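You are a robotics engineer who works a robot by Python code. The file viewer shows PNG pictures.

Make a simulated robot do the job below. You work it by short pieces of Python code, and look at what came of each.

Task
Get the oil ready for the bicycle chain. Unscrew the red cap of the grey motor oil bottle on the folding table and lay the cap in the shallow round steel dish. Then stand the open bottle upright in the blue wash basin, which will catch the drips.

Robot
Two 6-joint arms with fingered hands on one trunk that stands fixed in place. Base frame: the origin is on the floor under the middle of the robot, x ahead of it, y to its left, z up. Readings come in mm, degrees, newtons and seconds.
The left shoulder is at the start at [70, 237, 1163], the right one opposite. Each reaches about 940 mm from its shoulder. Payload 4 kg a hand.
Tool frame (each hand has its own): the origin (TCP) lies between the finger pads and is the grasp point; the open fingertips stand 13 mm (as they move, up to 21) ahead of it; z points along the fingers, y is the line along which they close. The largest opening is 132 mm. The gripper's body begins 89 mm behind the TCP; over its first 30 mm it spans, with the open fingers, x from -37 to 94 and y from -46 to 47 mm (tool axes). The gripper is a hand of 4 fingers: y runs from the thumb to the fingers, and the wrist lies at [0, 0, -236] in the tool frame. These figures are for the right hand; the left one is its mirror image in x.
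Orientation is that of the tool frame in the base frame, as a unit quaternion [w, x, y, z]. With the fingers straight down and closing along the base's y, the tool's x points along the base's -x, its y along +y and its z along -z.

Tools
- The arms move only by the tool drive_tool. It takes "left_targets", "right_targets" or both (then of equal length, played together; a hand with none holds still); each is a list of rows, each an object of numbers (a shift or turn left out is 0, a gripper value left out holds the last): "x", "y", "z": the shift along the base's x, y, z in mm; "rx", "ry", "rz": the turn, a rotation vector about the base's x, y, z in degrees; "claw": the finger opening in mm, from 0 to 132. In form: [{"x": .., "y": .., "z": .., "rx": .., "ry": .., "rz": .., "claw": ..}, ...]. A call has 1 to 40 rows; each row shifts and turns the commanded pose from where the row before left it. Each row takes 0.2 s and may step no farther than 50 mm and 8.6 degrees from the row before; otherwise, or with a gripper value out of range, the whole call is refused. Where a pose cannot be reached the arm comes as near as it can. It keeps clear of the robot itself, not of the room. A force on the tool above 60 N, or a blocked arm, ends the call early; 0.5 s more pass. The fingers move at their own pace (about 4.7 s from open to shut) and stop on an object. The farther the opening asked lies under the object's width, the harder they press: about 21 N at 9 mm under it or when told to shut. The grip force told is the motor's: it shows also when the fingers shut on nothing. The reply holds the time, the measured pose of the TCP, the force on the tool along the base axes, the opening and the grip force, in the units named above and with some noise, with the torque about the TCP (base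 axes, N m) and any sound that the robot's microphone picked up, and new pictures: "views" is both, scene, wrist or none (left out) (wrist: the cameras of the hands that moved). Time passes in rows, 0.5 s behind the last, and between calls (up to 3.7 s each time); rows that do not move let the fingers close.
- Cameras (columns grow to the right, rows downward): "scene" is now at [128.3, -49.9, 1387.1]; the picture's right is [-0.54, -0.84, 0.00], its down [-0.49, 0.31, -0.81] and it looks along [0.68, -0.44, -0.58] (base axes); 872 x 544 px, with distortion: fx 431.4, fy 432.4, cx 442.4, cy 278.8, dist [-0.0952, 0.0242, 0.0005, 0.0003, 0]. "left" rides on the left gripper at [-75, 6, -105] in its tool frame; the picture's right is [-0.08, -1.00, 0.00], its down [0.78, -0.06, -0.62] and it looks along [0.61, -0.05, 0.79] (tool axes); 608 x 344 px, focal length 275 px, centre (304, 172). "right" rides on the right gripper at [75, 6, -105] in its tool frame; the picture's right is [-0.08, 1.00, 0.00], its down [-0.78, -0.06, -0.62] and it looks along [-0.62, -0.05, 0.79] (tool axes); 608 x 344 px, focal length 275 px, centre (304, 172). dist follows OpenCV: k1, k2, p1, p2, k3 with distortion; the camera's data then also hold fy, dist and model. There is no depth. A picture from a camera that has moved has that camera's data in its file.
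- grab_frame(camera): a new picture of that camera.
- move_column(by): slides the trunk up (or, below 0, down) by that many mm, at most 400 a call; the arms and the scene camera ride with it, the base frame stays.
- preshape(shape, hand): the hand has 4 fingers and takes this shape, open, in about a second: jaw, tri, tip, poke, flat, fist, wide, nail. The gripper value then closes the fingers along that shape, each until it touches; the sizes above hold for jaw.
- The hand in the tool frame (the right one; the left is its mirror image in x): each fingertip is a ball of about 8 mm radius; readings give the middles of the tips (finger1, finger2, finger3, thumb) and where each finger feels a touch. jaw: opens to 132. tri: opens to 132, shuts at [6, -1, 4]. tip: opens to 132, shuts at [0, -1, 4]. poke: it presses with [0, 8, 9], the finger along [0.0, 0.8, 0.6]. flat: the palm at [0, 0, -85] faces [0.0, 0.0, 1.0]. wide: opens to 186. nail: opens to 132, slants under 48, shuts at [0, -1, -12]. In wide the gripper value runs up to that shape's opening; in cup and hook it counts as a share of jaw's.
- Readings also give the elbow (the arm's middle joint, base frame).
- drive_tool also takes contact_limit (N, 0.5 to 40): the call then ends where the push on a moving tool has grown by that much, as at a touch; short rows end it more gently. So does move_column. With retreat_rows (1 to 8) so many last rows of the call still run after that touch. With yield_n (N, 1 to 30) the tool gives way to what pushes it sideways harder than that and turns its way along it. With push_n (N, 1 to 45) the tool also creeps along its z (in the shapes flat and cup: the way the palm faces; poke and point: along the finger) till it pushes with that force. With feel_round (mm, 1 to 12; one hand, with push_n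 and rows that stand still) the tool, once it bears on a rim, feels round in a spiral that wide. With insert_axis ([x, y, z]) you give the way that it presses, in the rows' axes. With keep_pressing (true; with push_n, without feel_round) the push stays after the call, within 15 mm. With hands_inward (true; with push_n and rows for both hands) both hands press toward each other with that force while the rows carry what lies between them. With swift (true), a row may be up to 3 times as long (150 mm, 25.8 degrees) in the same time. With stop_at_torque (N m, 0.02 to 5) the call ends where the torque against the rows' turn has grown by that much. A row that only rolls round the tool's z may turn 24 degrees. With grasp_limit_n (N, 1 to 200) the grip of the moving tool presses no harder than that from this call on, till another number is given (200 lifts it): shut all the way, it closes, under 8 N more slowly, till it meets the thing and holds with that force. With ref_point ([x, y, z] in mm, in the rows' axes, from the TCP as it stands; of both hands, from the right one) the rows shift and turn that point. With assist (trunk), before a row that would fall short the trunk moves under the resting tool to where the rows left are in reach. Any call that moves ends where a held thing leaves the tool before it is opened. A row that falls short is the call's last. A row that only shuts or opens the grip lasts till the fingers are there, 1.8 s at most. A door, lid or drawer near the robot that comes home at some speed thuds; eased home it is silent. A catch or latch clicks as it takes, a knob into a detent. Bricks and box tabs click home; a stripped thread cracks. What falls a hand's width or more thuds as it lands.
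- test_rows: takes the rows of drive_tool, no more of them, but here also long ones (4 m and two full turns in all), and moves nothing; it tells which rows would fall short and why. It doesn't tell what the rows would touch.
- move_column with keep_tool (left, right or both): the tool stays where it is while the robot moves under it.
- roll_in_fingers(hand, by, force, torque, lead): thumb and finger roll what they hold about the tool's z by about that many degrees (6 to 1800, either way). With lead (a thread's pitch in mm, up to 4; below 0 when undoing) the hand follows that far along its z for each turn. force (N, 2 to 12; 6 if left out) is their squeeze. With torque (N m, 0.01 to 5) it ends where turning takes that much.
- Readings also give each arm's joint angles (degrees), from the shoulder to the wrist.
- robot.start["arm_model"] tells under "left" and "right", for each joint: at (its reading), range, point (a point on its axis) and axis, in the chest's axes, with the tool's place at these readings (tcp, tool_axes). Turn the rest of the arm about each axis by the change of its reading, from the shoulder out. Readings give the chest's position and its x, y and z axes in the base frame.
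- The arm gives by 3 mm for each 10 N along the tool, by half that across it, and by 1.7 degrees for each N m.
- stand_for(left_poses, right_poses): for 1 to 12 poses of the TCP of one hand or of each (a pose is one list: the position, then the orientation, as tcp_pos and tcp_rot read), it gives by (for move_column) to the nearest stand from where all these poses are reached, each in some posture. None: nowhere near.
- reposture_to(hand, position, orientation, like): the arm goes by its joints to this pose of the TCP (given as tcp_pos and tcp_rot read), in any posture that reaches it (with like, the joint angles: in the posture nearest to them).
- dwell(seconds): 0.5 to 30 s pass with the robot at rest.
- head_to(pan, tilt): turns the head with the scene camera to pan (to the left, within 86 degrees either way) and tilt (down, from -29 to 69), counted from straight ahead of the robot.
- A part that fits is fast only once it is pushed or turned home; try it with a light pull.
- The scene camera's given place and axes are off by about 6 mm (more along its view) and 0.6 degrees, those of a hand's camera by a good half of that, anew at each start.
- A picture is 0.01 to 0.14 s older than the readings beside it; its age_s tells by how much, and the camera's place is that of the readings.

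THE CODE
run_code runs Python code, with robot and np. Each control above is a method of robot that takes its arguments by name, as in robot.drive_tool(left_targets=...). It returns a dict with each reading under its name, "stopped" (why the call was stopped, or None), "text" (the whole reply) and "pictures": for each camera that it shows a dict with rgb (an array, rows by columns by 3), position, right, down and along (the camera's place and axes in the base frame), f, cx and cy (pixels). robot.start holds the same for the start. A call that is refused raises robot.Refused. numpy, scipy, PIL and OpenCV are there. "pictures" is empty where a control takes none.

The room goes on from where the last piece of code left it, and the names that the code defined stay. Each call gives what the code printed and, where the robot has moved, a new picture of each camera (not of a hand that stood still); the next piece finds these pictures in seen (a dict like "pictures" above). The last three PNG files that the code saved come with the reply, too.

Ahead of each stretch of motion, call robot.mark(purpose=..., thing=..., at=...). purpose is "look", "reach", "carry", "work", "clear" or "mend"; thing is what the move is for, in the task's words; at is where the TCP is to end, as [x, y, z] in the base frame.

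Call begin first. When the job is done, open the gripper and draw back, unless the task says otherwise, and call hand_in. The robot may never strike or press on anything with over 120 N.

Request:
begin()

```text
The code runs in /workdir/runs/start0.
time: 0.0
left_tcp_pos: [434.7, 369.8, 1042.7]
left_tcp_rot: [0.0, 0.0, 1.0, 0.0]
left_wrist_force: [0.3, 0.1, 0.2]
left_wrist_torque: [0.03, 0.01, 0.03]
left_width: 131.9
left_finger_force: 0.0
left_shape: jaw
left_fingertips: [[-23.1, 73.2, 6.0], [0.0, 73.3, 5.0], [23.8, 73.8, 4.6], [0.4, -75.8, 3.8]]
left_joint angles: [-8.6, 141.9, 0.0, 119.8, 134.6, -58.9, 110.9]
left_elbow: [141.1, 457.9, 1436.3]
right_tcp_pos: [273.6, -395.9, 1169.6]
right_tcp_rot: [0.0, -0.001, 1.0, 0.0]
right_wrist_force: [-0.1, 0.8, 1.1]
right_wrist_torque: [0.02, -0.04, 0.0]
right_width: 131.9
right_finger_force: 0.1
right_shape: jaw
right_fingertips: [[23.4, 74.4, 5.0], [0.0, 73.3, 5.1], [-23.1, 74.3, 4.9], [0.4, -75.2, 3.7]]
right_joint angles: [42.4, 105.2, 0.0, 129.6, -50.9, 113.3, 132.0]
right_elbow: [31.3, -582.5, 1252.5]
trunk travel left (down, up): [-645.0, 295.0]
chest position: [1.1, -0.6, 1162.2]
chest axes: [[1.0, 0.0005, -0.0002], [-0.0005, 1.0, 0.0], [0.0002, 0.0, 1.0]]
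head pan, tilt: [-32.7, 35.6]
at 0 s; pictures: scene, right, left
```

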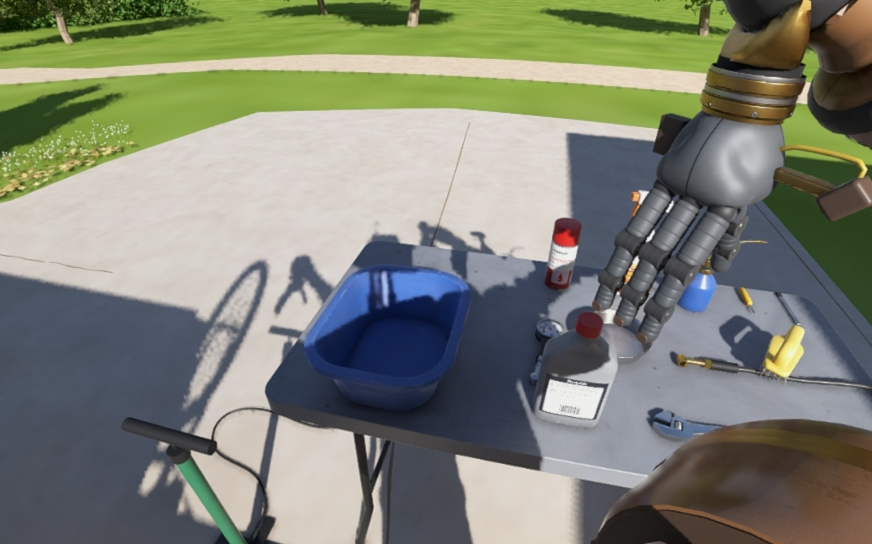

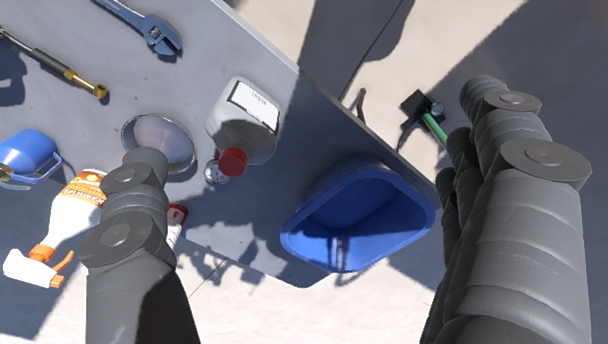

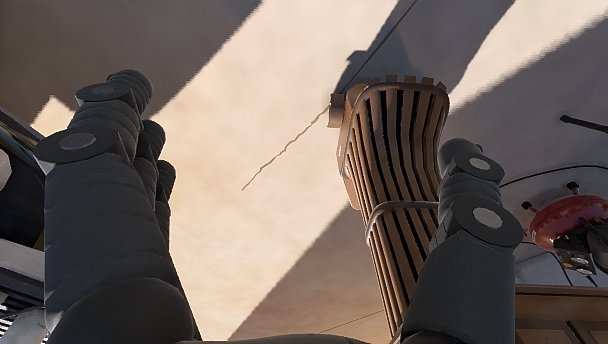

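```python
import cv2, json
from PIL import Image
S=robot.start
print(S.keys())
print(S['arm_model'])
for k,p in S['pictures'].items():
    print(k,{a:b for a,b in p.items() if a!='rgb'})
P0=S['pictures']
def crop(p,box,s,name):
    im=Image.fromarray(p['rgb'] if isinstance(p,dict) else p).crop(box)
    im=im.resize((im.width*s,im.height*s),Image.BICUBIC); im.save(name)
crop(P0['scene'],(480,180,760,460),4,'a.png')
crop(P0['right'],(80,40,320,240),5,'b.png')
crop(P0['scene'],(250,220,530,460),4,'c.png')
```

```text
dict_keys(['stopped', 'text', 'time', 'left_tcp_pos', 'left_tcp_rot', 'left_wrist_force', 'left_wrist_torque', 'left_width', 'left_finger_force', 'left_shape', 'left_fingertips', 'left_joint angles', 'left_elbow', 'right_tcp_pos', 'right_tcp_rot', 'right_wrist_force', 'right_wrist_torque', 'right_width', 'right_finger_force', 'right_shape', 'right_fingertips', 'right_joint angles', 'right_elbow', 'trunk travel left (down, up)', 'chest position', 'chest axes', 'head pan, tilt', 'pictures', 'arm_model'])
{'left': {'at': [-8.59, 141.91, 0.0, 119.76, 134.6, -58.93, 110.94], 'range': [[-66.0, 170.0], [-23.0, 147.0], [0.0, 0.0], [2.0, 144.0], [-164.0, 164.0], [-115.0, 115.0], [-172.0, 172.0]], 'point': [[69.7, 163.8, 0.3], [69.7, 236.7, 0.3], [82.3, 303.1, 83.9], [142.7, 457.9, 274.5], [248.7, 441.1, 236.9], [434.6, 370.0, 117.1], [434.6, 370.0, 62.1]], 'axis': [[0.0, -1.0, 0.0], [0.9888, 0.0, -0.1491], [0.0, 0.0, 0.0], [-0.092, 0.787, -0.6101], [-0.8002, 0.3062, 0.5157], [-0.3574, -0.934, 0.0001], [-0.0003, 0.0002, 1.0]], 'slides': [False, False, False, False, False, False, False], 'tcp': [434.6, 369.9, -119.2], 'tool_axes': [[-1.0, 0.0001, -0.0003], [0.0001, 1.0, -0.0002], [0.0003, -0.0002, -1.0]]}, 'right': {'at': [42.44, 105.23, 0.0, 129.57, -50.91, 113.35, 131.97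], 'range': [[-66.0, 170.0], [-23.0, 147.0], [0.0, 0.0], [2.0, 144.0], [-164.0, 164.0], [-115.0, 115.0], [-172.0, 172.0]], 'point': [[69.7, -163.8, 0.3], [69.7, -236.7, 0.3], [50.7, -340.5, 21.1], [29.2, -582.5, 90.9], [114.2, -538.6, 152.4], [272.5, -395.8, 244.5], [272.6, -395.8, 189.5]], 'axis': [[0.0, -1.0, 0.0], [-0.7378, 0.0, -0.675], [0.0, 0.0, 0.0], [-0.6513, 0.2628, 0.7119], [0.6817, 0.6147, 0.3968], [-0.6694, 0.7429, -0.0009], [0.001, -0.0003, -1.0]], 'slides': [False, False, False, False, False, False, False], 'tcp': [272.8, -395.9, 8.2], 'tool_axes': [[-1.0, -0.0008, -0.001], [-0.0008, 1.0, -0.0003], [0.001, -0.0003, -1.0]]}}
scene {'position': array([ 128.3,  -49.9, 1387.1]), 'right': array([-5.394e-01, -8.421e-01,  1.000e-04]), 'down': array([-0.49  ,  0.3137, -0.8133]), 'along': array([ 0.6848, -0.4387, -0.5818]), 'f': 431.4, 'cx': 442.4, 'cy': 278.8, 'fy': 432.4, 'dist': array([-0.0952,  0.0242,  0.0005,  0.0003,  0.    ]), 'model': 'radial', 'age_s': 0.134}
right {'position': array([ 199.2, -389.5, 1274.7]), 'right': array([7.590e-02, 9.971e-01, 8.000e-04]), 'down': array([ 0.7858, -0.0603,  0.6155]), 'along': array([ 0.6138, -0.0461, -0.7881]), 'f': 274.6, 'cx': 304.0, 'cy': 172.0, 'age_s': 0.117}
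left {'position': array([ 510.4,  375.7, 1147.1]), 'right': array([ 7.83e-02, -9.97e-01, -1.00e-04]), 'down': array([-0.7852, -0.0617,  0.6161]), 'along': array([-0.6142, -0.0481, -0.7876]), 'f': 274.6, 'cx': 304.0, 'cy': 172.0, 'age_s': 0.126}
at 0 s; pictures: a.png, b.png, c.png
```

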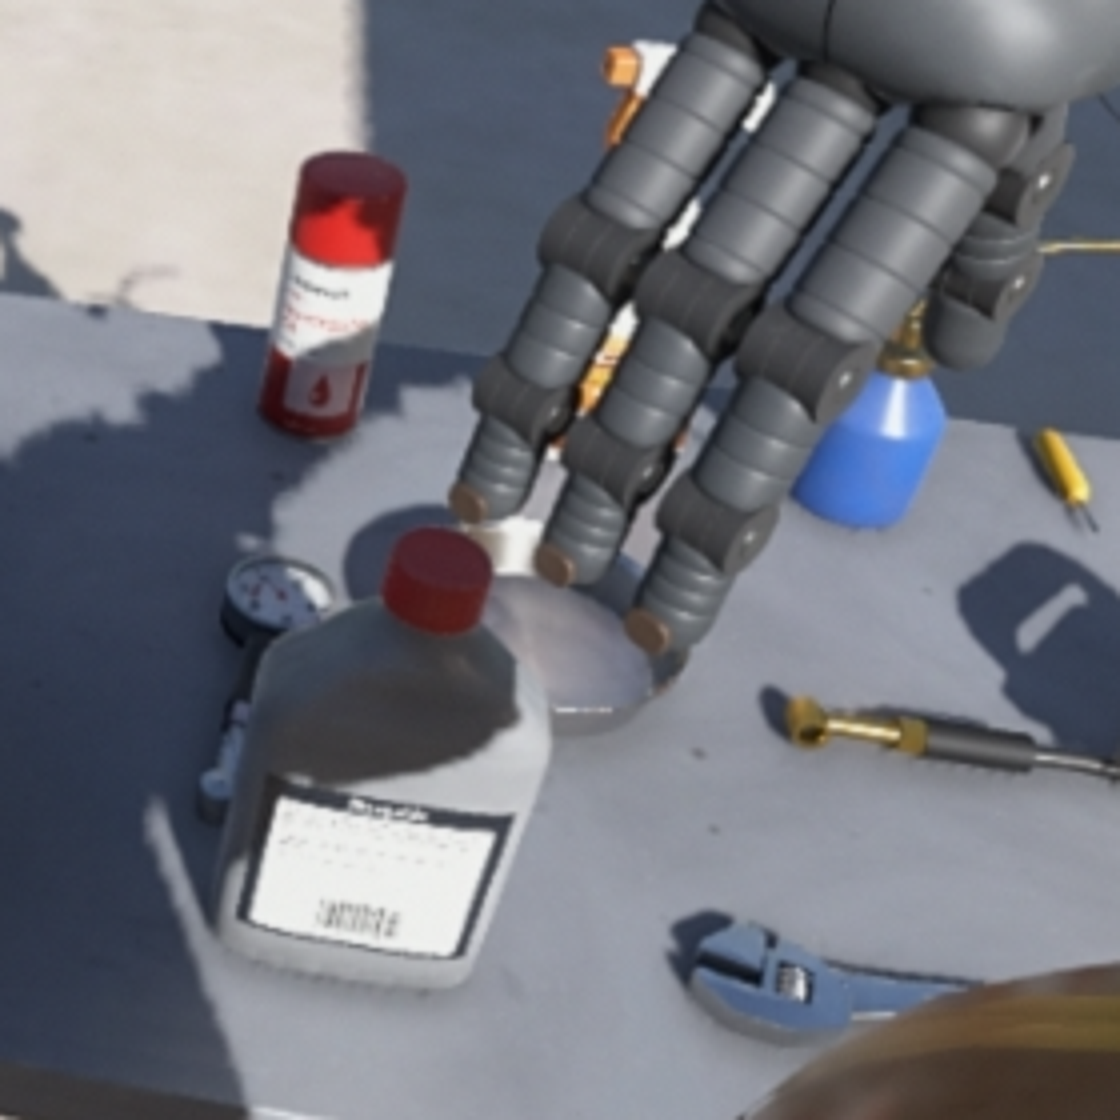

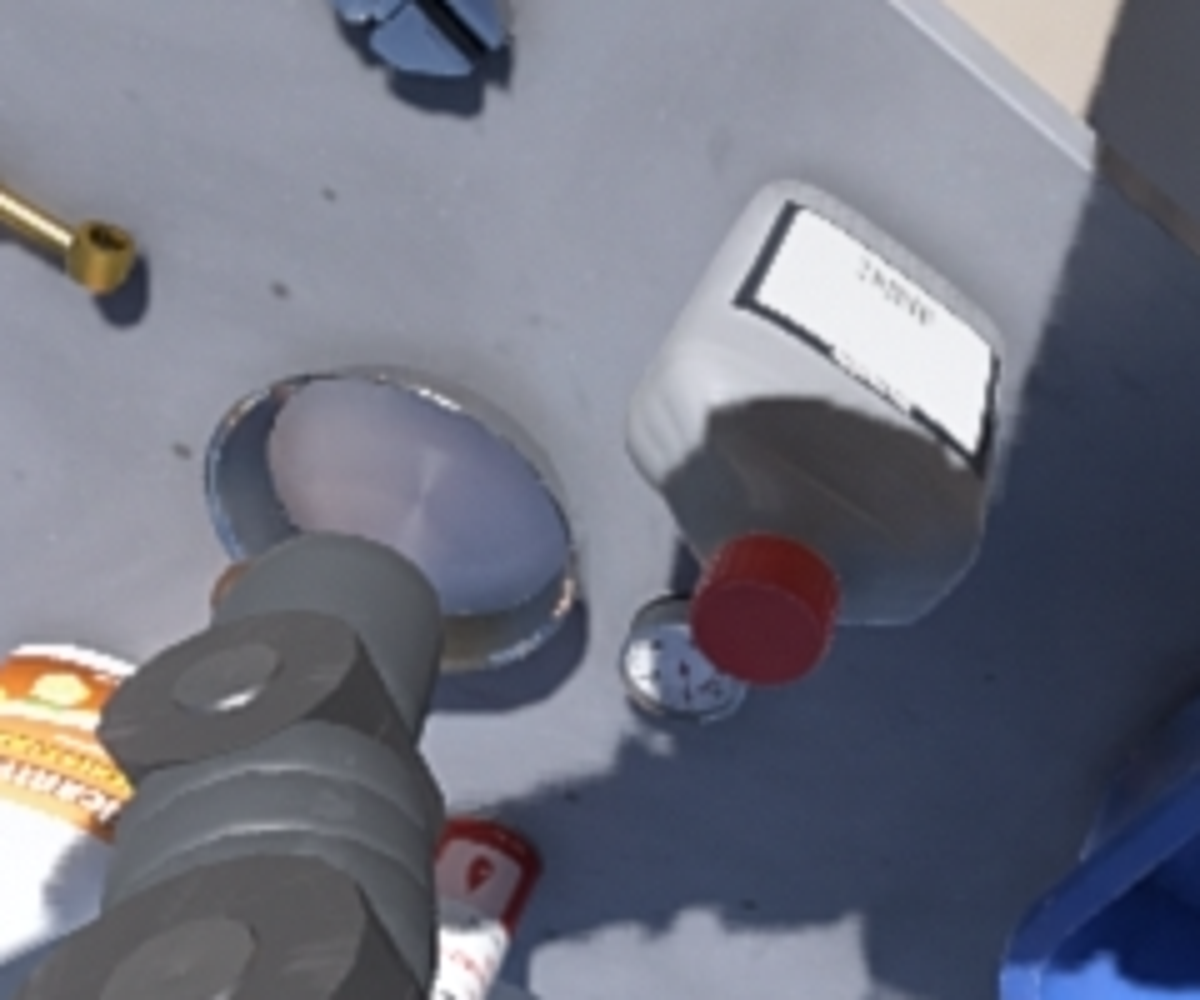

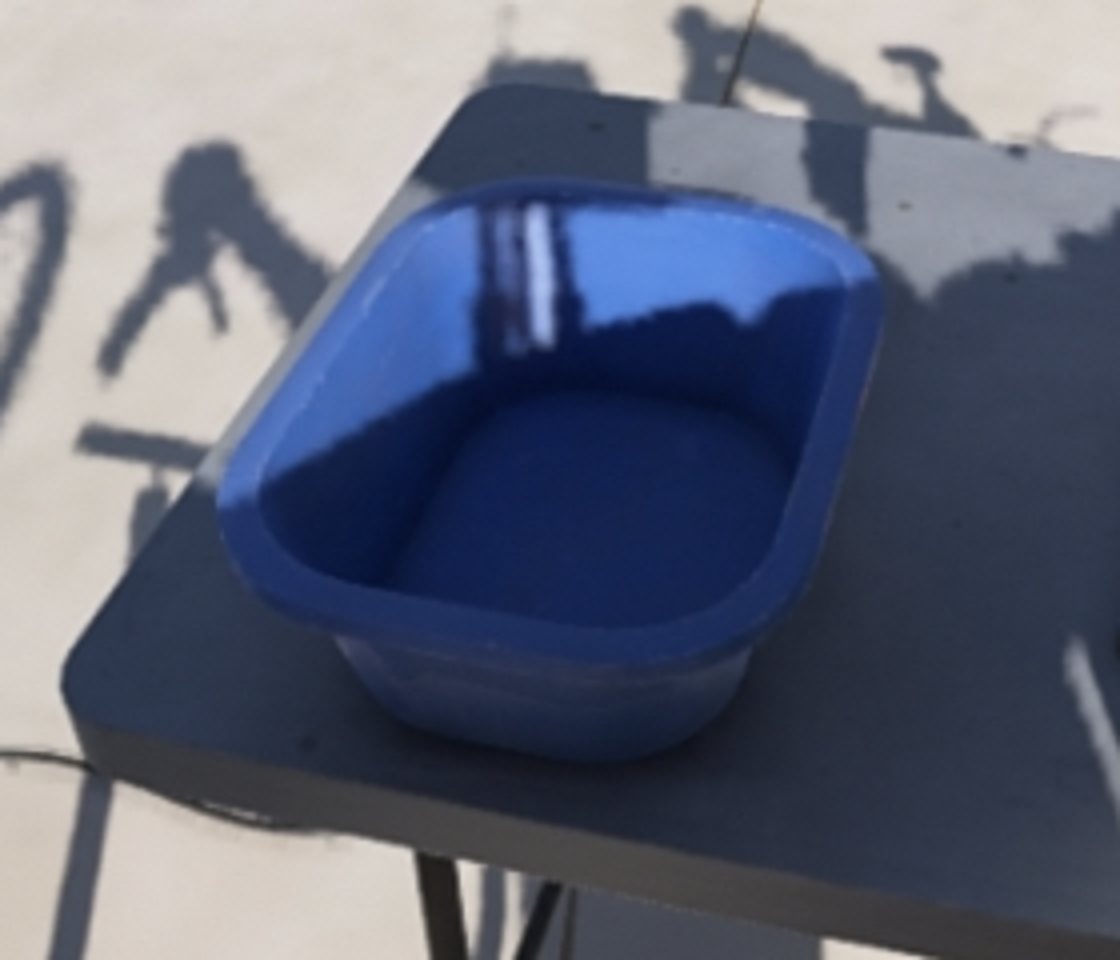

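```python
from scipy.spatial.transform import Rotation as R
np.set_printoptions(precision=1,suppress=True)
def ray(p,uv):
    u,v=uv
    if 'dist' in p:
        K=np.array([[p['f'],0,p['cx']],[0,p['fy'],p['cy']],[0,0,1]])
        x,y=cv2.undistortPointsIter(np.array([[[u,v]]],float),K,np.array(p['dist']),None,None,(3,100,1e-9))[0,0]
    else: x,y=(u-p['cx'])/p['f'],(v-p['cy'])/p['f']
    d=p['along']+x*p['right']+y*p['down']
    return np.array(p['position'],float),d/np.linalg.norm(d)
def proj(p,X):
    X=np.atleast_2d(X)-p['position']
    c=np.c_[X@p['right'],X@p['down'],X@p['along']]
    if 'dist' in p:
        K=np.array([[p['f'],0,p['cx']],[0,p['fy'],p['cy']],[0,0,1]])
        return cv2.projectPoints(c,np.zeros(3),np.zeros(3),K,np.array(p['dist']))[0][:,0]
    return np.c_[p['cx']+p['f']*c[:,0]/c[:,2],p['cy']+p['f']*c[:,1]/c[:,2]]
def tri(*obs):
    A=np.zeros((3,3));b=np.zeros(3);rs=[ray(p,uv) for p,uv in obs]
    for o,d in rs:
        M=np.eye(3)-np.outer(d,d);A+=M;b+=M@o
    X=np.linalg.solve(A,b)
    return X,[round(float(np.linalg.norm(np.cross(X-o,d))),1) for o,d in rs]
def onz(p,uv,z):
    o,d=ray(p,uv);return o+d*(z-o[2])/d[2]
sc,rc=P0['scene'],P0['right']
A=lambda x,y:(480+x/4,180+y/4)
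B=lambda x,y:(80+x/5,40+y/5)
C=lambda x,y:(250+x/4,220+y/4)
for n,a,b in [('cap',(441,563),(760,634)),('gauge',(278,592),(685,667)),('spot1',(699,752),(280,290)),('spot2',(713,829),(329,193)),('brass',(805,718),(102,250)),
  ('labelTL',(280,795),(976,455)),('labelTR',(497,832),(752,300)),('labelBR',(456,958),(800,207)),('labelBL',(247,920),(994,358))]:
    print(n,*tri((sc,A(*a)),(rc,B(*b))))
crop(rc,(260,130,460,300),6,'b.png')
```

```text
cap [ 427.8 -511.8  952.8] [3.5, 3.5]
gauge [ 598.9 -633.7  745. ] [0.6, 0.6]
spot1 [ 408.6 -769.7  707.3] [1.9, 1.9]
spot2 [ 371.3 -732.3  704.6] [0.9, 0.9]
brass [ 384.2 -828.8  717.9] [0.1, 0.1]
labelTL [ 437.7 -459.2  841.2] [1.8, 1.8]
labelTR [ 378.3 -528.5  830.9] [1.8, 1.8]
labelBR [ 375.8 -526.5  749.7] [1.7, 1.7]
labelBL [ 440.6 -459.3  755.8] [2.2, 2.2]
at 0 s; pictures: b.png
```

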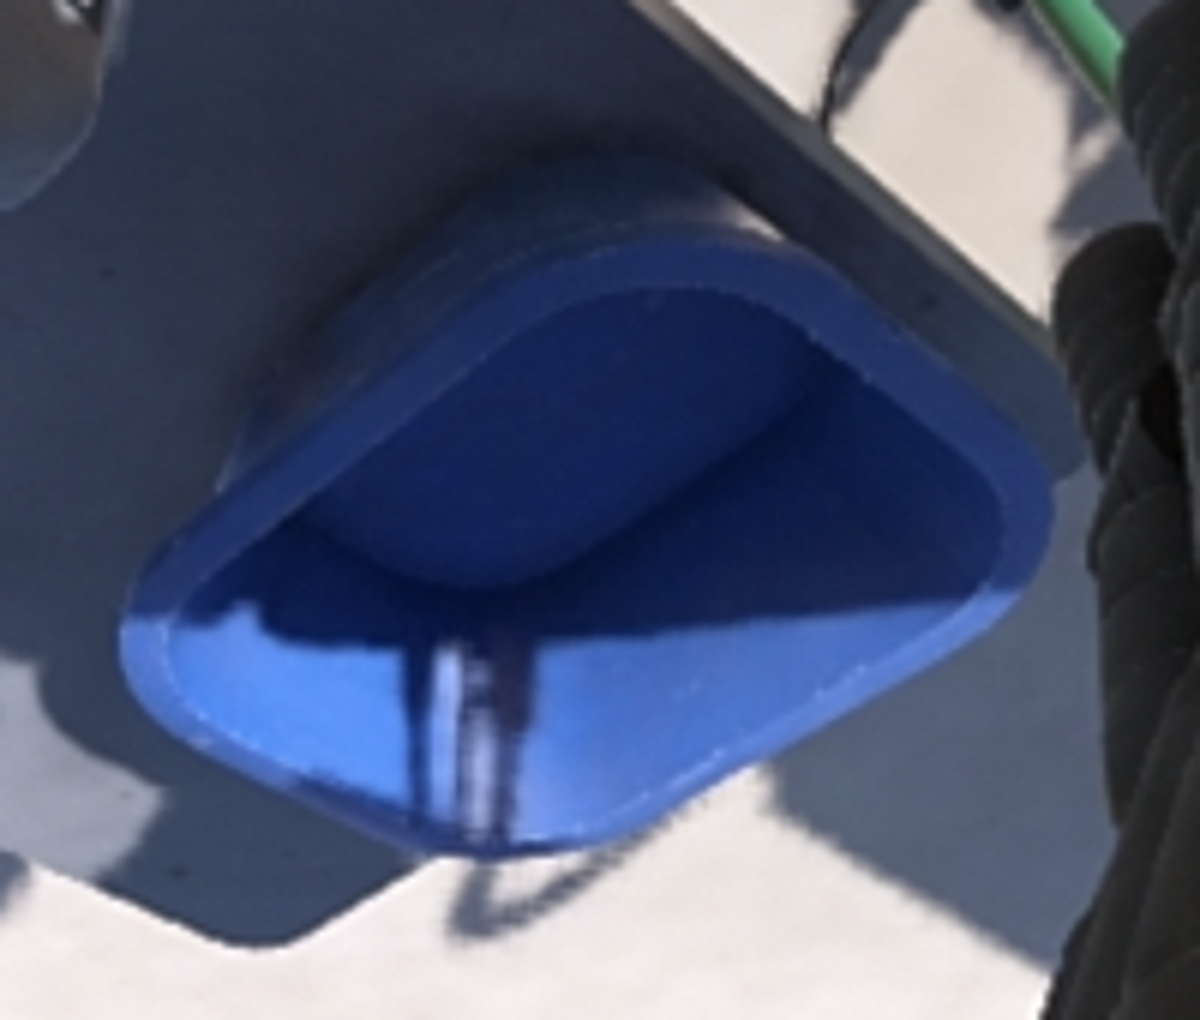

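```python
D=lambda x,y:(260+x/6,130+y/6)
for n,a,b in [('spotA',(597,127),(179,872)),('spotB',(904,206),(97,796)),('spotC',(308,742),(930,301)),('shadowrimL',(222,497),(1016,592)),('shadowrimR',(872,279),(128,616)),('shadowin',(745,322),(243,603))]:
    print(n,*tri((sc,C(*a)),(rc,D(*b))))
def ortho(p,z,x0=200,x1=1100,y0=-1000,y1=0,s=1):
    xs=np.arange(x1,x0,-1/s);ys=np.arange(y1,y0,-1/s)
    X,Y=np.meshgrid(xs,ys,indexing='ij')
    uv=proj(p,np.c_[X.ravel(),Y.ravel(),np.full(X.size,z)]).astype(np.float32)-0.5
    im=cv2.remap(p['rgb'],uv[:,0].reshape(X.shape),uv[:,1].reshape(X.shape),cv2.INTER_CUBIC)
    im=np.ascontiguousarray(im)
    for x in range(int(np.ceil(x0/100))*100,int(x1),100):
        r=int((x1-x)*s);cv2.line(im,(0,r),(im.shape[1],r),(255,255,0),1);cv2.putText(im,str(x),(2,r-2),0,0.45,(255,0,0),1)
    for y in range(int(np.ceil(y0/100))*100,int(y1),100):
        c=int((y1-y)*s);cv2.line(im,(c,0),(c,im.shape[0]),(255,255,0),1);cv2.putText(im,str(y),(c+2,12),0,0.45,(255,0,0),1)
    return im
Image.fromarray(ortho(sc,720)).save('a.png');Image.fromarray(ortho(rc,720)).save('b.png')
Image.fromarray((ortho(rc,850)//2+ortho(sc,850)//2)).save('c.png')
```

```text
spotA [1062.9 -504.1  743.1] [0.7, 0.7]
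spotB [ 679.1 -478.9  929.3] [18.1, 18.1]
spotC [ 666.4 -141.7  738.5] [1.4, 1.4]
shadowrimL [ 711.6 -139.5  859. ] [1.5, 1.5]
shadowrimR [ 703.7 -480.9  849.7] [2.9, 2.9]
shadowin [ 765.3 -441.4  795.7] [1.8, 1.8]
at 0 s; pictures: a.png, b.png, c.png
```

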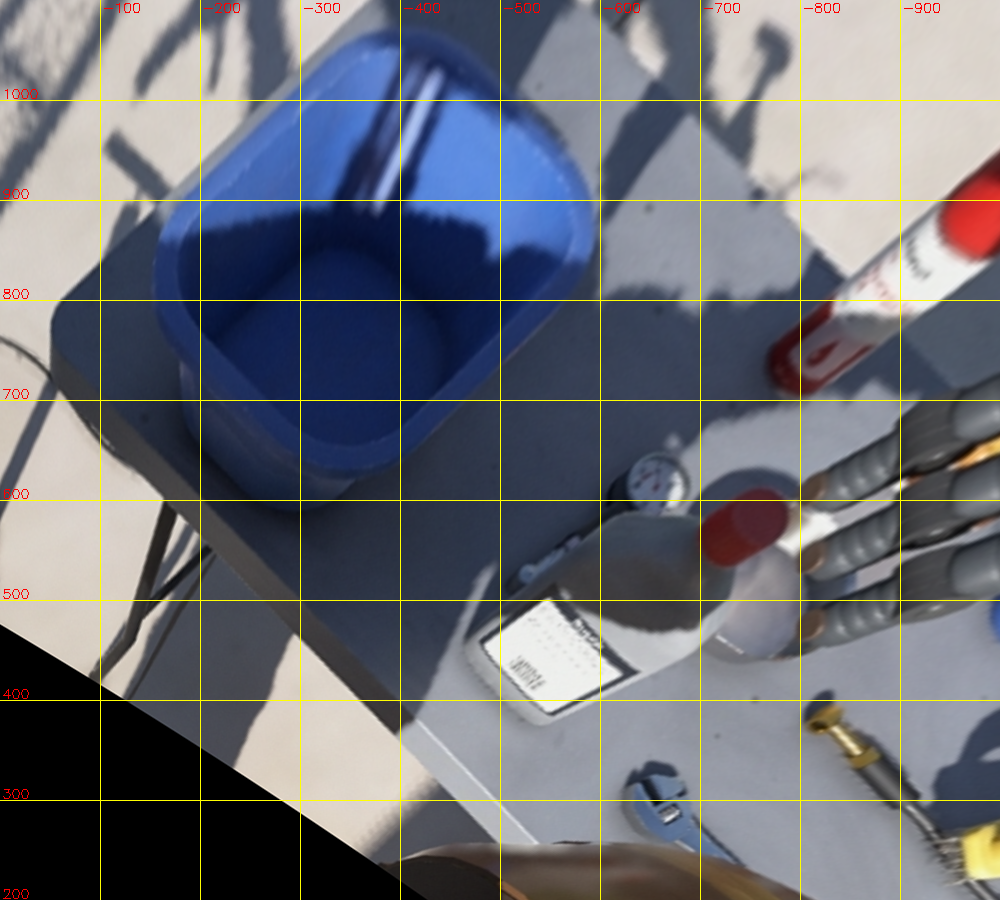

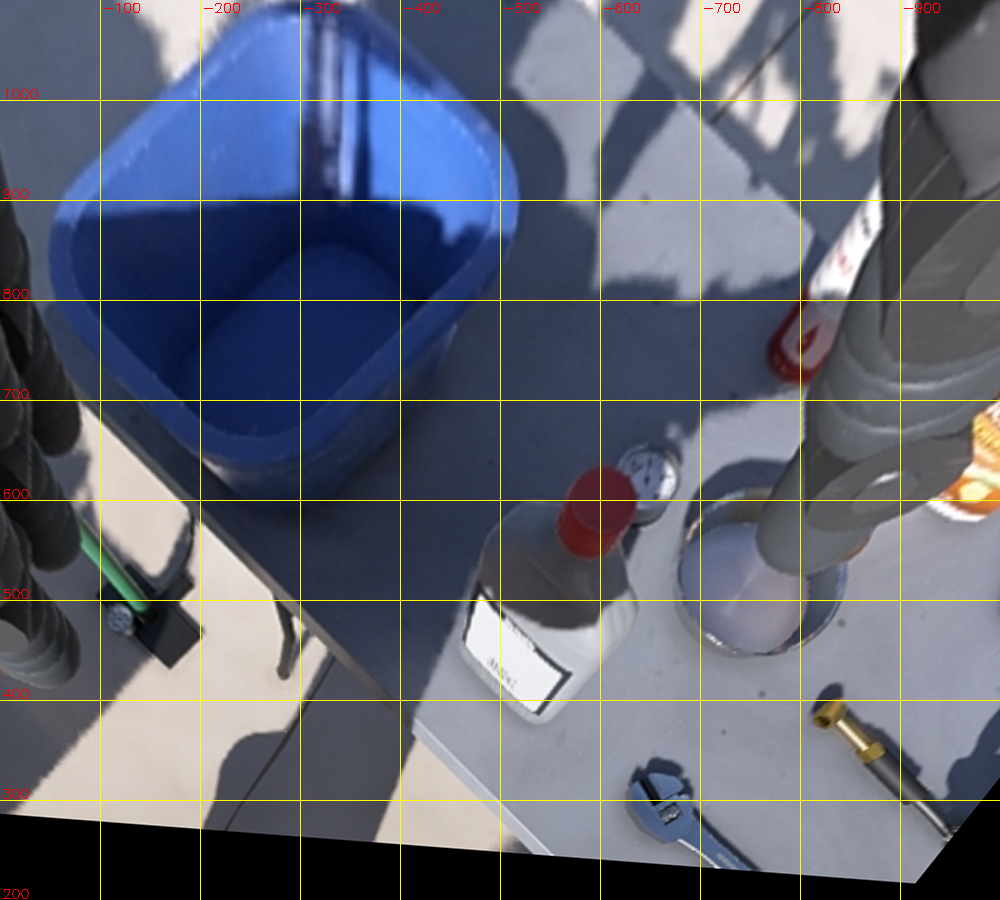

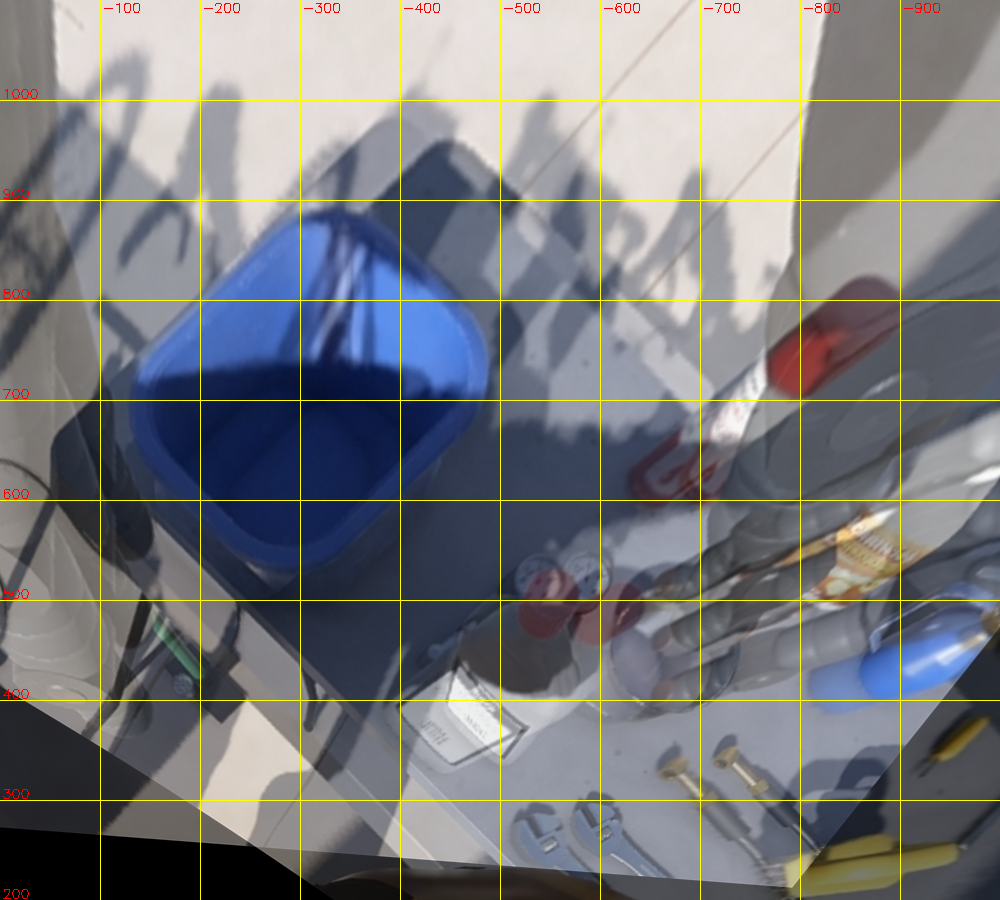

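```python
def avg(cam,n=6):
    ps=[]
    for i in range(n):
        r=robot.grab_frame(camera=cam)
        ps.append(r['pictures'][cam])
    p=dict(ps[-1]);p['rgb']=np.mean([q['rgb'] for q in ps],0).round().astype(np.uint8)
    for k in ['position','right','down','along']: p[k]=np.mean([q[k] for q in ps],0)
    return p
sc=avg('scene');rc=avg('right')
def gcrop(p,box,s,name,g=0.7,pts=None,lines=None,step=10):
    im=Image.fromarray((255*(p['rgb']/255.)**g).astype(np.uint8)).crop(box)
    im=np.array(im.resize((im.width*s,im.height*s),Image.BICUBIC))
    T=lambda uv:(int(round((uv[0]-box[0])*s)),int(round((uv[1]-box[1])*s)))
    for u in range(-(-box[0]//step)*step,box[2],step):
        c=(u-box[0])*s;cv2.line(im,(c,0),(c,8),(255,255,0),1);cv2.putText(im,str(u),(c-12,20),0,0.4,(255,255,0),1)
    for v in range(-(-box[1]//step)*step,box[3],step):
        c=(v-box[1])*s;cv2.line(im,(0,c),(8,c),(255,255,0),1);cv2.putText(im,str(v),(10,c+4),0,0.4,(255,255,0),1)
    if pts is not None:
        for uv in proj(p,pts): cv2.circle(im,T(uv),3,(0,255,0),-1)
    for L in (lines or []):
        uv=proj(p,L)
        for a,b in zip(uv[:-1],uv[1:]): cv2.line(im,T(a),T(b),(0,255,0),1,cv2.LINE_AA)
    Image.fromarray(im).save(name)
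gcrop(sc,(520,300,640,440),8,'a.png')
gcrop(rc,(190,65,295,190),9,'b.png')
def Rq(q): return R.from_quat([q[1],q[2],q[3],q[0]])
def qR(r):
    q=r.as_quat();return [float(q[3]),float(q[0]),float(q[1]),float(q[2])]
Rr=Rq(S['right_tcp_rot']);pr=np.array(S['right_tcp_pos'])
L=[pr+Rr.apply([[x,0,0],[x,0,-240]]) for x in (-60,-40,0,40,75,100)]+[pr+Rr.apply([[-60,0,z],[100,0,z]]) for z in (0,-50,-89,-120,-150,-180,-240)]
L=[np.linspace(l[0],l[1],10) for l in L]
gcrop(sc,(570,0,872,360),3,'c.png',pts=pr+Rr.apply(S['right_fingertips']),lines=L,step=20)
```

```text
at 0 s; pictures: a.png, b.png, c.png
```

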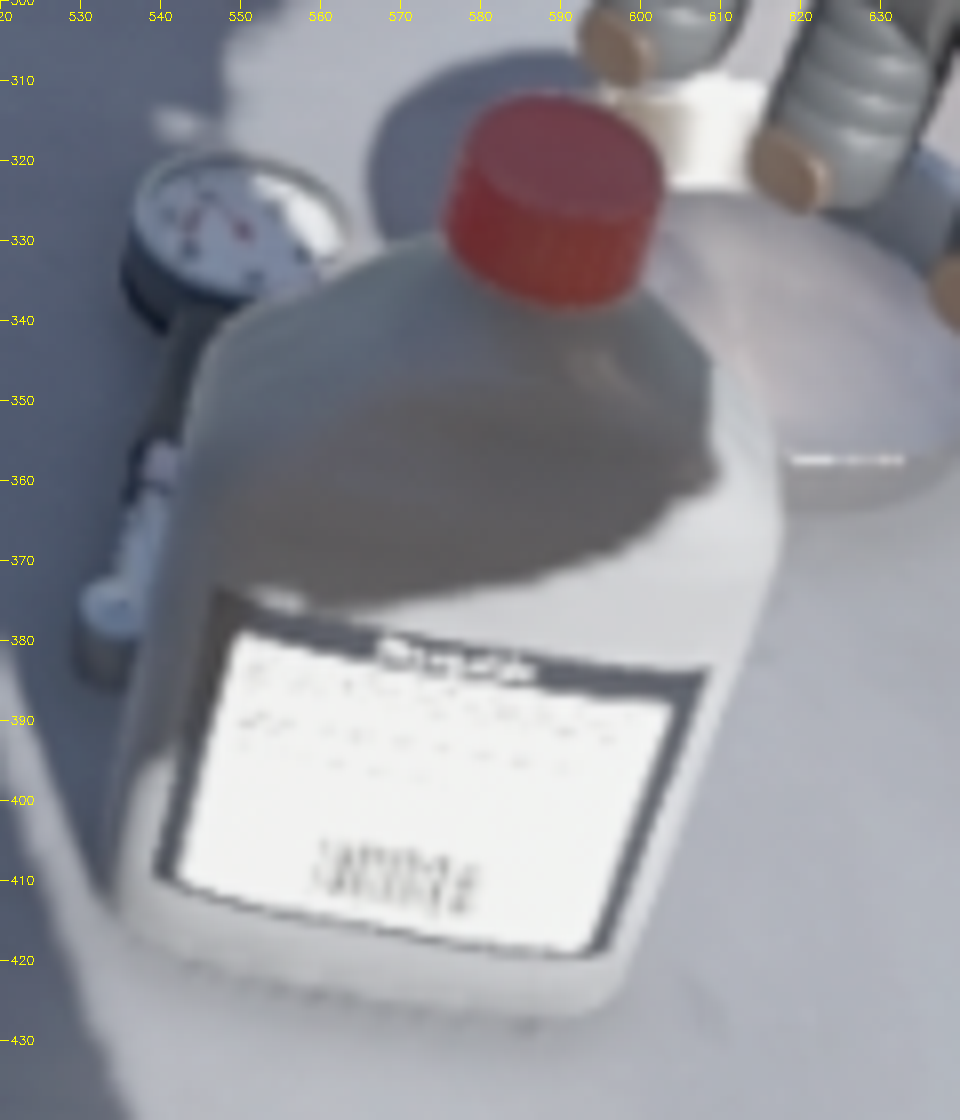

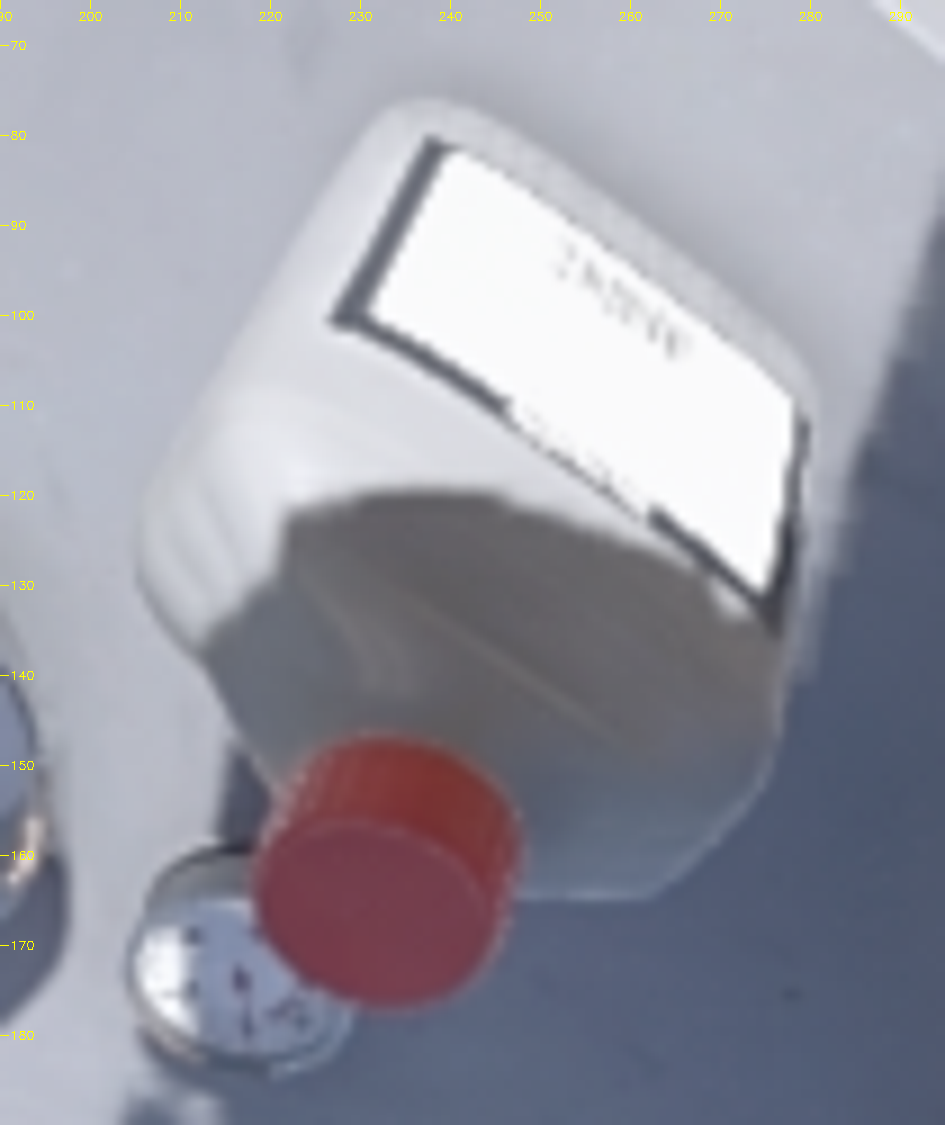

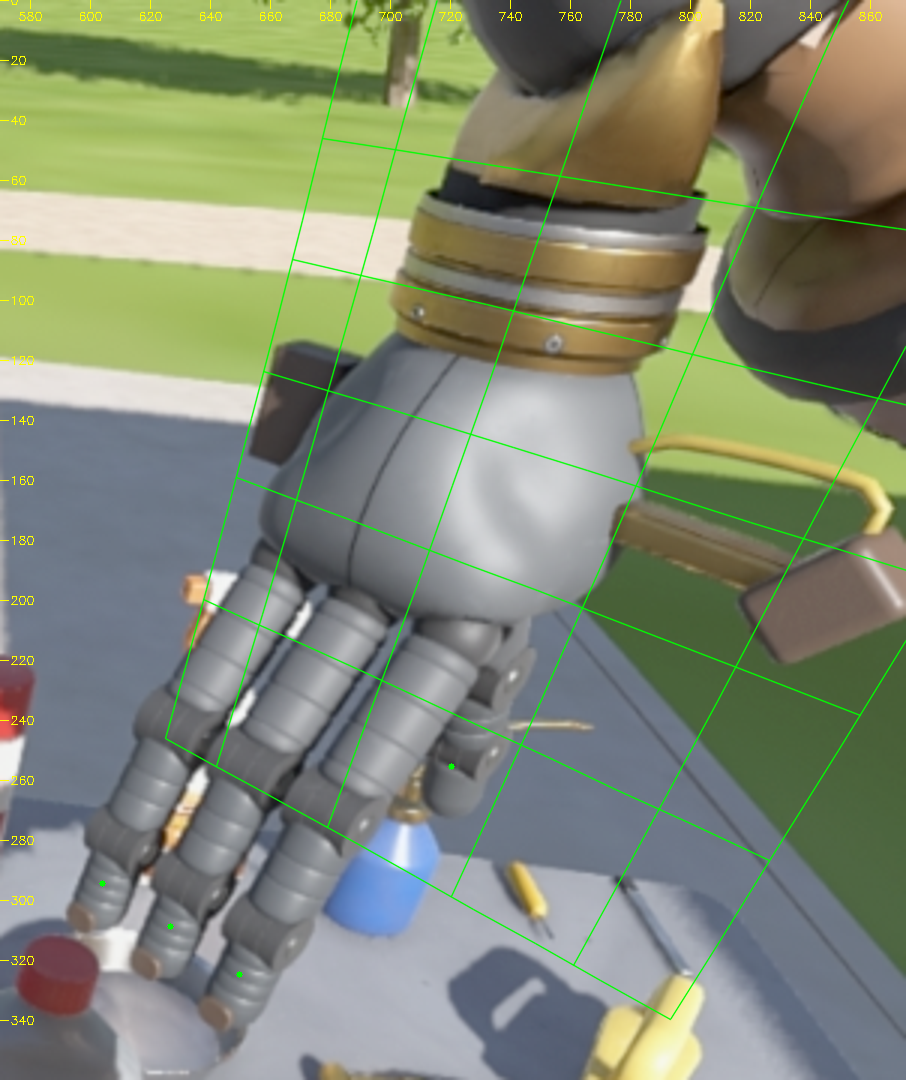

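```python
from scipy.optimize import least_squares
def corr(p,e):
    M=np.c_[p['right'],p['down'],p['along']]
    U,_,Vt=np.linalg.svd(M);M=U@Vt
    q=dict(p);q['position']=np.array(p['position'])+M@e[:3]
    M2=M@R.from_rotvec(np.radians(e[3:])).as_matrix()
    q['right'],q['down'],q['along']=M2.T
    return q
def spot(p,uv,r=3):
    g=p['rgb'].astype(float).mean(2);u,v=int(uv[0]),int(uv[1])
    w=g[v-r:v+r+1,u-r:u+r+1];w=np.clip(np.median(w)-w,0,None);w=np.clip(w-0.3*w.max(),0,None)
    yy,xx=np.mgrid[-r:r+1,-r:r+1]
    return (u+.5+(w*xx).sum()/w.sum(),v+.5+(w*yy).sum()/w.sum())
# features: name -> list of (cam, picture, uv)
F={}
for n,a,b in [('t1',A(699,752),B(280,290)),('t2',A(713,829),B(329,193)),('t3',C(597,127),D(179,872)),('t4',C(308,742),D(930,301)),('t5',C(904,206),tuple(proj(rc,[905,-642,720])[0])),('t6',C(957,523),(278,175.4)),('t7',C(932,348),D(107,272))]:
    F[n]=[('scene',sc,spot(sc,a)),('right',rc,spot(rc,b))]
    print(n,np.array(F[n][0][2]),np.array(F[n][1][2]),*tri(*[(p,uv) for c,p,uv in F[n]]))
F['cap']=[('scene',sc,(590.4,319.5)),('right',rc,(231.8,166.6))]
F['gauge']=[('scene',sc,(550.2,328.7)),('right',rc,(216.9,173.4))]
F['lTL']=[('scene',sc,(549.6,378.8)),('right',rc,(275.2,131.7))]
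F['lTR']=[('scene',sc,(604.2,387.9)),('right',rc,(230.3,100.0))]
F['lBR']=[('scene',sc,(593.6,419.3)),('right',rc,(239.8,81.2))]
F['lBL']=[('scene',sc,(541.7,410.2)),('right',rc,(278.7,111.2))]
F['rimL']=[('scene',sc,C(222,497)),('right',rc,D(1016,592))]
F['rimR']=[('scene',sc,C(872,279)),('right',rc,D(128,616))]
tips=pr+Rr.apply([[23,74,5],[0,74,5],[-23,74,5],[0,-76,4]])
KN=[('scene',sc,(647.5,333),tips[0],2.5),('scene',sc,(625,316.5),tips[1],2.5),('scene',sc,(602.5,301.5),tips[2],2.5),('scene',sc,(720.5,263),tips[3],2.5)]
CI={'scene':0,'right':1,'left':2}
def BA(F,KN,same=[('lTL','lTR',1),('lBL','lBR',1),('rimL','rimR',2)],tz=None,verbose=True):
    names=list(F)
    x0=np.r_[np.zeros(18),725,np.concatenate([tri(*[(p,uv) for c,p,uv in F[n]])[0] for n in names])]
    def res(x):
        E=x[:18].reshape(3,6);r=[E[0]/[4,4,7,.45,.45,.45],E[1]/[2.2,2.2,3,.25,.25,.25],E[2]/[2.2,2.2,3,.25,.25,.25]]
        X=dict(zip(names,x[19:].reshape(-1,3)))
        for n in names:
            for c,p,uv in F[n]: r.append((proj(corr(p,E[CI[c]]),X[n])[0]-uv)/(1.2 if n.startswith('rim') else 0.5))
            if n[0]=='t': r.append([(X[n][2]-x[18])/0.5])
        for a,b,s in same: r.append([(X[a][2]-X[b][2])/s])
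        for c,p,uv,Y,s in KN: r.append((proj(corr(p,E[CI[c]]),Y)[0]-uv)/s)
        if tz: r.append([(x[18]-tz)/1.5])
        return np.concatenate(r)
    o=least_squares(res,x0,loss='soft_l1')
    sd=np.sqrt(np.diag(np.linalg.inv(o.jac.T@o.jac)))
    E=o.x[:18].reshape(3,6);X=dict(zip(names,o.x[19:].reshape(-1,3)))
    if verbose:
        print(np.round(E,2).tolist(),'table',o.x[18],sd[18],'cost',o.cost)
        for i,n in enumerate(names): print(n,X[n],sd[19+3*i:22+3*i],[(proj(corr(p,E[CI[c]]),X[n])[0]-uv).round(1).tolist() for c,p,uv in F[n]])
        print([(proj(corr(p,E[CI[c]]),Y)[0]-uv).round(1).tolist() for c,p,uv,Y,s in KN])
    return E,o.x[18],X
E,TZ,X=BA(F,KN)
```

```text
t1 [654.7 368.4] [136.   98.2] [ 409.7 -771.8  704.3] [2.3, 2.3]
t2 [658.5 387.4] [145.9  78.9] [ 371.2 -732.3  704.9] [1.5, 1.5]
t3 [399.  251.8] [289.6 275.3] [1067.1 -505.3  740.4] [0.8, 0.8]
t4 [327.3 405.8] [414.5 180.4] [ 667.6 -142.2  736.9] [0.8, 0.8]
t5 [476.1 271.6] [241.2 242.6] [ 877.  -635.6  736.7] [2.5, 2.5]
t6 [489.1 351.1] [278.  175.5] [ 628.6 -488.2  729. ] [1.5, 1.5]
t7 [482.4 307.1] [278.  175.5] [ 588.6 -463.2  845.3] [40.2, 40.2]
[[0.3, -3.55, 1.57, 0.02, 0.14, -0.9], [0.0, -0.2, 0.02, -0.05, -0.02, 0.0], [0.0, 0.0, 0.0, 0.0, -0.0, -0.0]] table 746.3117944542604 10.473077853154278 cost 90.91625975530566
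t1 [ 396.5 -744.1  746.3] [ 4.9  9.2 10.5] [[-0.0, -0.1], [0.0, -0.1]]
t2 [ 360.5 -707.5  746.3] [ 4.2  8.5 10.5] [[0.1, -0.0], [0.1, 0.0]]
t3 [1059.8 -504.6  746.3] [18.1  5.9 10.5] [[0.0, -0.1], [0.0, -0.1]]
t4 [ 658.8 -146.9  746.3] [ 9.7  4.3 10.5] [[-0.0, 0.0], [-0.0, -0.0]]
t5 [ 868.9 -632.9  746.3] [14.   7.5 10.5] [[-0.0, -0.1], [-0.0, -0.1]]
t6 [ 617.4 -485.2  746.3] [ 8.7  4.8 10.5] [[0.1, -0.1], [0.1, 0.0]]
t7 [ 648.5 -490.3  746.3] [ 9.4  4.9 10.5] [[-0.0, 34.2], [-0.2, 9.7]]
cap [ 422.2 -507.9  966.6] [3.8 4.  4.8] [[0.1, 0.1], [0.0, 0.1]]
gauge [ 586.  -625.3  765.6] [ 8.5  7.3 10.6] [[0.1, 0.3], [0.0, 0.5]]
lTL [ 433.6 -458.   853.7] [4.4 3.7 6.9] [[-0.5, -0.1], [-0.3, -0.4]]
lTR [ 371.2 -521.4  853.4] [3.5 4.5 6.9] [[0.2, -0.2], [0.2, -0.0]]
lBR [ 369.3 -520.5  773.7] [3.7 4.7 8.6] [[0.0, -0.1], [0.1, -0.0]]
lBL [ 433.  -457.3  773.7] [4.7 3.9 8.6] [[-0.2, -0.2], [-0.1, -0.5]]
rimL [ 707.1 -142.7  862.2] [10.8  4.5  8.6] [[-0.2, 0.6], [-0.4, 0.4]]
rimR [ 693.3 -478.   861.8] [10.6  5.4  8.6] [[0.4, -0.7], [0.6, -0.3]]
[[0.5, -0.5], [-0.4, -0.2], [0.5, -0.2], [-0.5, 0.3]]
at 0 s; pictures: none, as the robot has not moved
```

```python
del F['t7']
E,TZ,X=BA(F,KN)
sc2,rc2=corr(sc,E[0]),corr(rc,E[1])
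def circ(c,r,z,n=60):
    t=np.linspace(0,2*np.pi,n);return np.c_[c[0]+r*np.cos(t),c[1]+r*np.sin(t),np.full(n,z)]
def sup(c,a,b,yaw,z,e=4,n=80):
    t=np.linspace(0,2*np.pi,n);x=a*np.sign(np.cos(t))*abs(np.cos(t))**(2/e);y=b*np.sign(np.sin(t))*abs(np.sin(t))**(2/e)
    cs,sn=np.cos(np.radians(yaw)),np.sin(np.radians(yaw))
    return np.c_[c[0]+cs*x-sn*y,c[1]+sn*x+cs*y,np.full(n,z)]
w=(X['lTL']+X['lBL']-X['lTR']-X['lBR'])/2;yaw=np.degrees(np.arctan2(w[1],w[0]));m=(X['lTL']+X['lBL']+X['lTR']+X['lBR'])/4
w[2]=0;w/=np.linalg.norm(w);nn=np.array([w[1],-w[0],0])
print(yaw,(X['cap']-m)@w,(X['cap']-m)@nn)
c=X['cap']
L=[circ(c,19.5,c[2]),circ(c,19.5,c[2]-22),sup(c,58,36,yaw,TZ+3),sup(c,58,36,yaw,TZ+150)]
gcrop(sc2,(520,300,660,440),7,'a.png',lines=L)
gcrop(rc2,(190,65,295,190),9,'b.png',lines=L)
Image.fromarray(np.hstack([ortho(sc2,TZ+25,300,750,-950,-550,2),ortho(rc2,TZ+25,300,750,-950,-550,2)])).save('c.png')
```

```text
[[0.33, -3.56, 1.1, 0.04, 0.12, -0.87], [0.06, -0.13, 0.25, -0.05, -0.02, 0.01], [0.0, -0.0, -0.0, 0.0, -0.0, -0.0]] table 745.2450779985884 10.430361800016904 cost 4.909980766486466
t1 [ 397.1 -744.8  745.2] [ 4.9  9.2 10.4] [[-0.0, -0.0], [-0.0, -0.0]]
t2 [ 361.  -708.1  745.2] [ 4.2  8.5 10.4] [[0.1, 0.0], [0.0, 0.1]]
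t3 [1062.  -505.   745.2] [18.   5.9 10.5] [[0.0, 0.0], [0.0, 0.0]]
t4 [ 660.  -146.6  745.3] [ 9.6  4.3 10.4] [[-0.0, 0.1], [-0.1, 0.1]]
t5 [ 870.6 -633.6  745.3] [13.9  7.5 10.4] [[-0.1, -0.0], [-0.0, -0.1]]
t6 [ 618.4 -485.5  745.2] [ 8.7  4.8 10.4] [[0.1, 0.0], [0.1, 0.1]]
cap [ 422.4 -507.9  966.5] [3.7 4.  4.8] [[0.1, 0.2], [0.0, 0.2]]
gauge [ 586.6 -625.6  765. ] [ 8.4  7.3 10.6] [[0.1, 0.4], [0.0, 0.5]]
lTL [ 434.  -458.   853.4] [4.4 3.7 6.9] [[-0.4, -0.1], [-0.3, -0.4]]
lTR [ 371.5 -521.4  853.1] [3.5 4.5 6.9] [[0.2, -0.2], [0.2, -0.0]]
lBR [ 369.6 -520.6  773.2] [3.7 4.7 8.6] [[0.1, -0.0], [0.1, 0.0]]
lBL [ 433.5 -457.3  773.2] [4.7 3.9 8.6] [[-0.2, -0.2], [-0.1, -0.4]]
rimL [ 708.2 -142.5  861.7] [10.8  4.4  8.5] [[-0.1, 0.6], [-0.4, 0.5]]
rimR [ 694.1 -478.2  861.3] [10.6  5.4  8.6] [[0.4, -0.6], [0.6, -0.2]]
[[0.4, -0.6], [-0.4, -0.2], [0.5, -0.1], [-0.6, 0.3]]
45.069314903960844 1.1907729913642786 27.431598869922983
at 0 s; pictures: a.png, b.png, c.png
```

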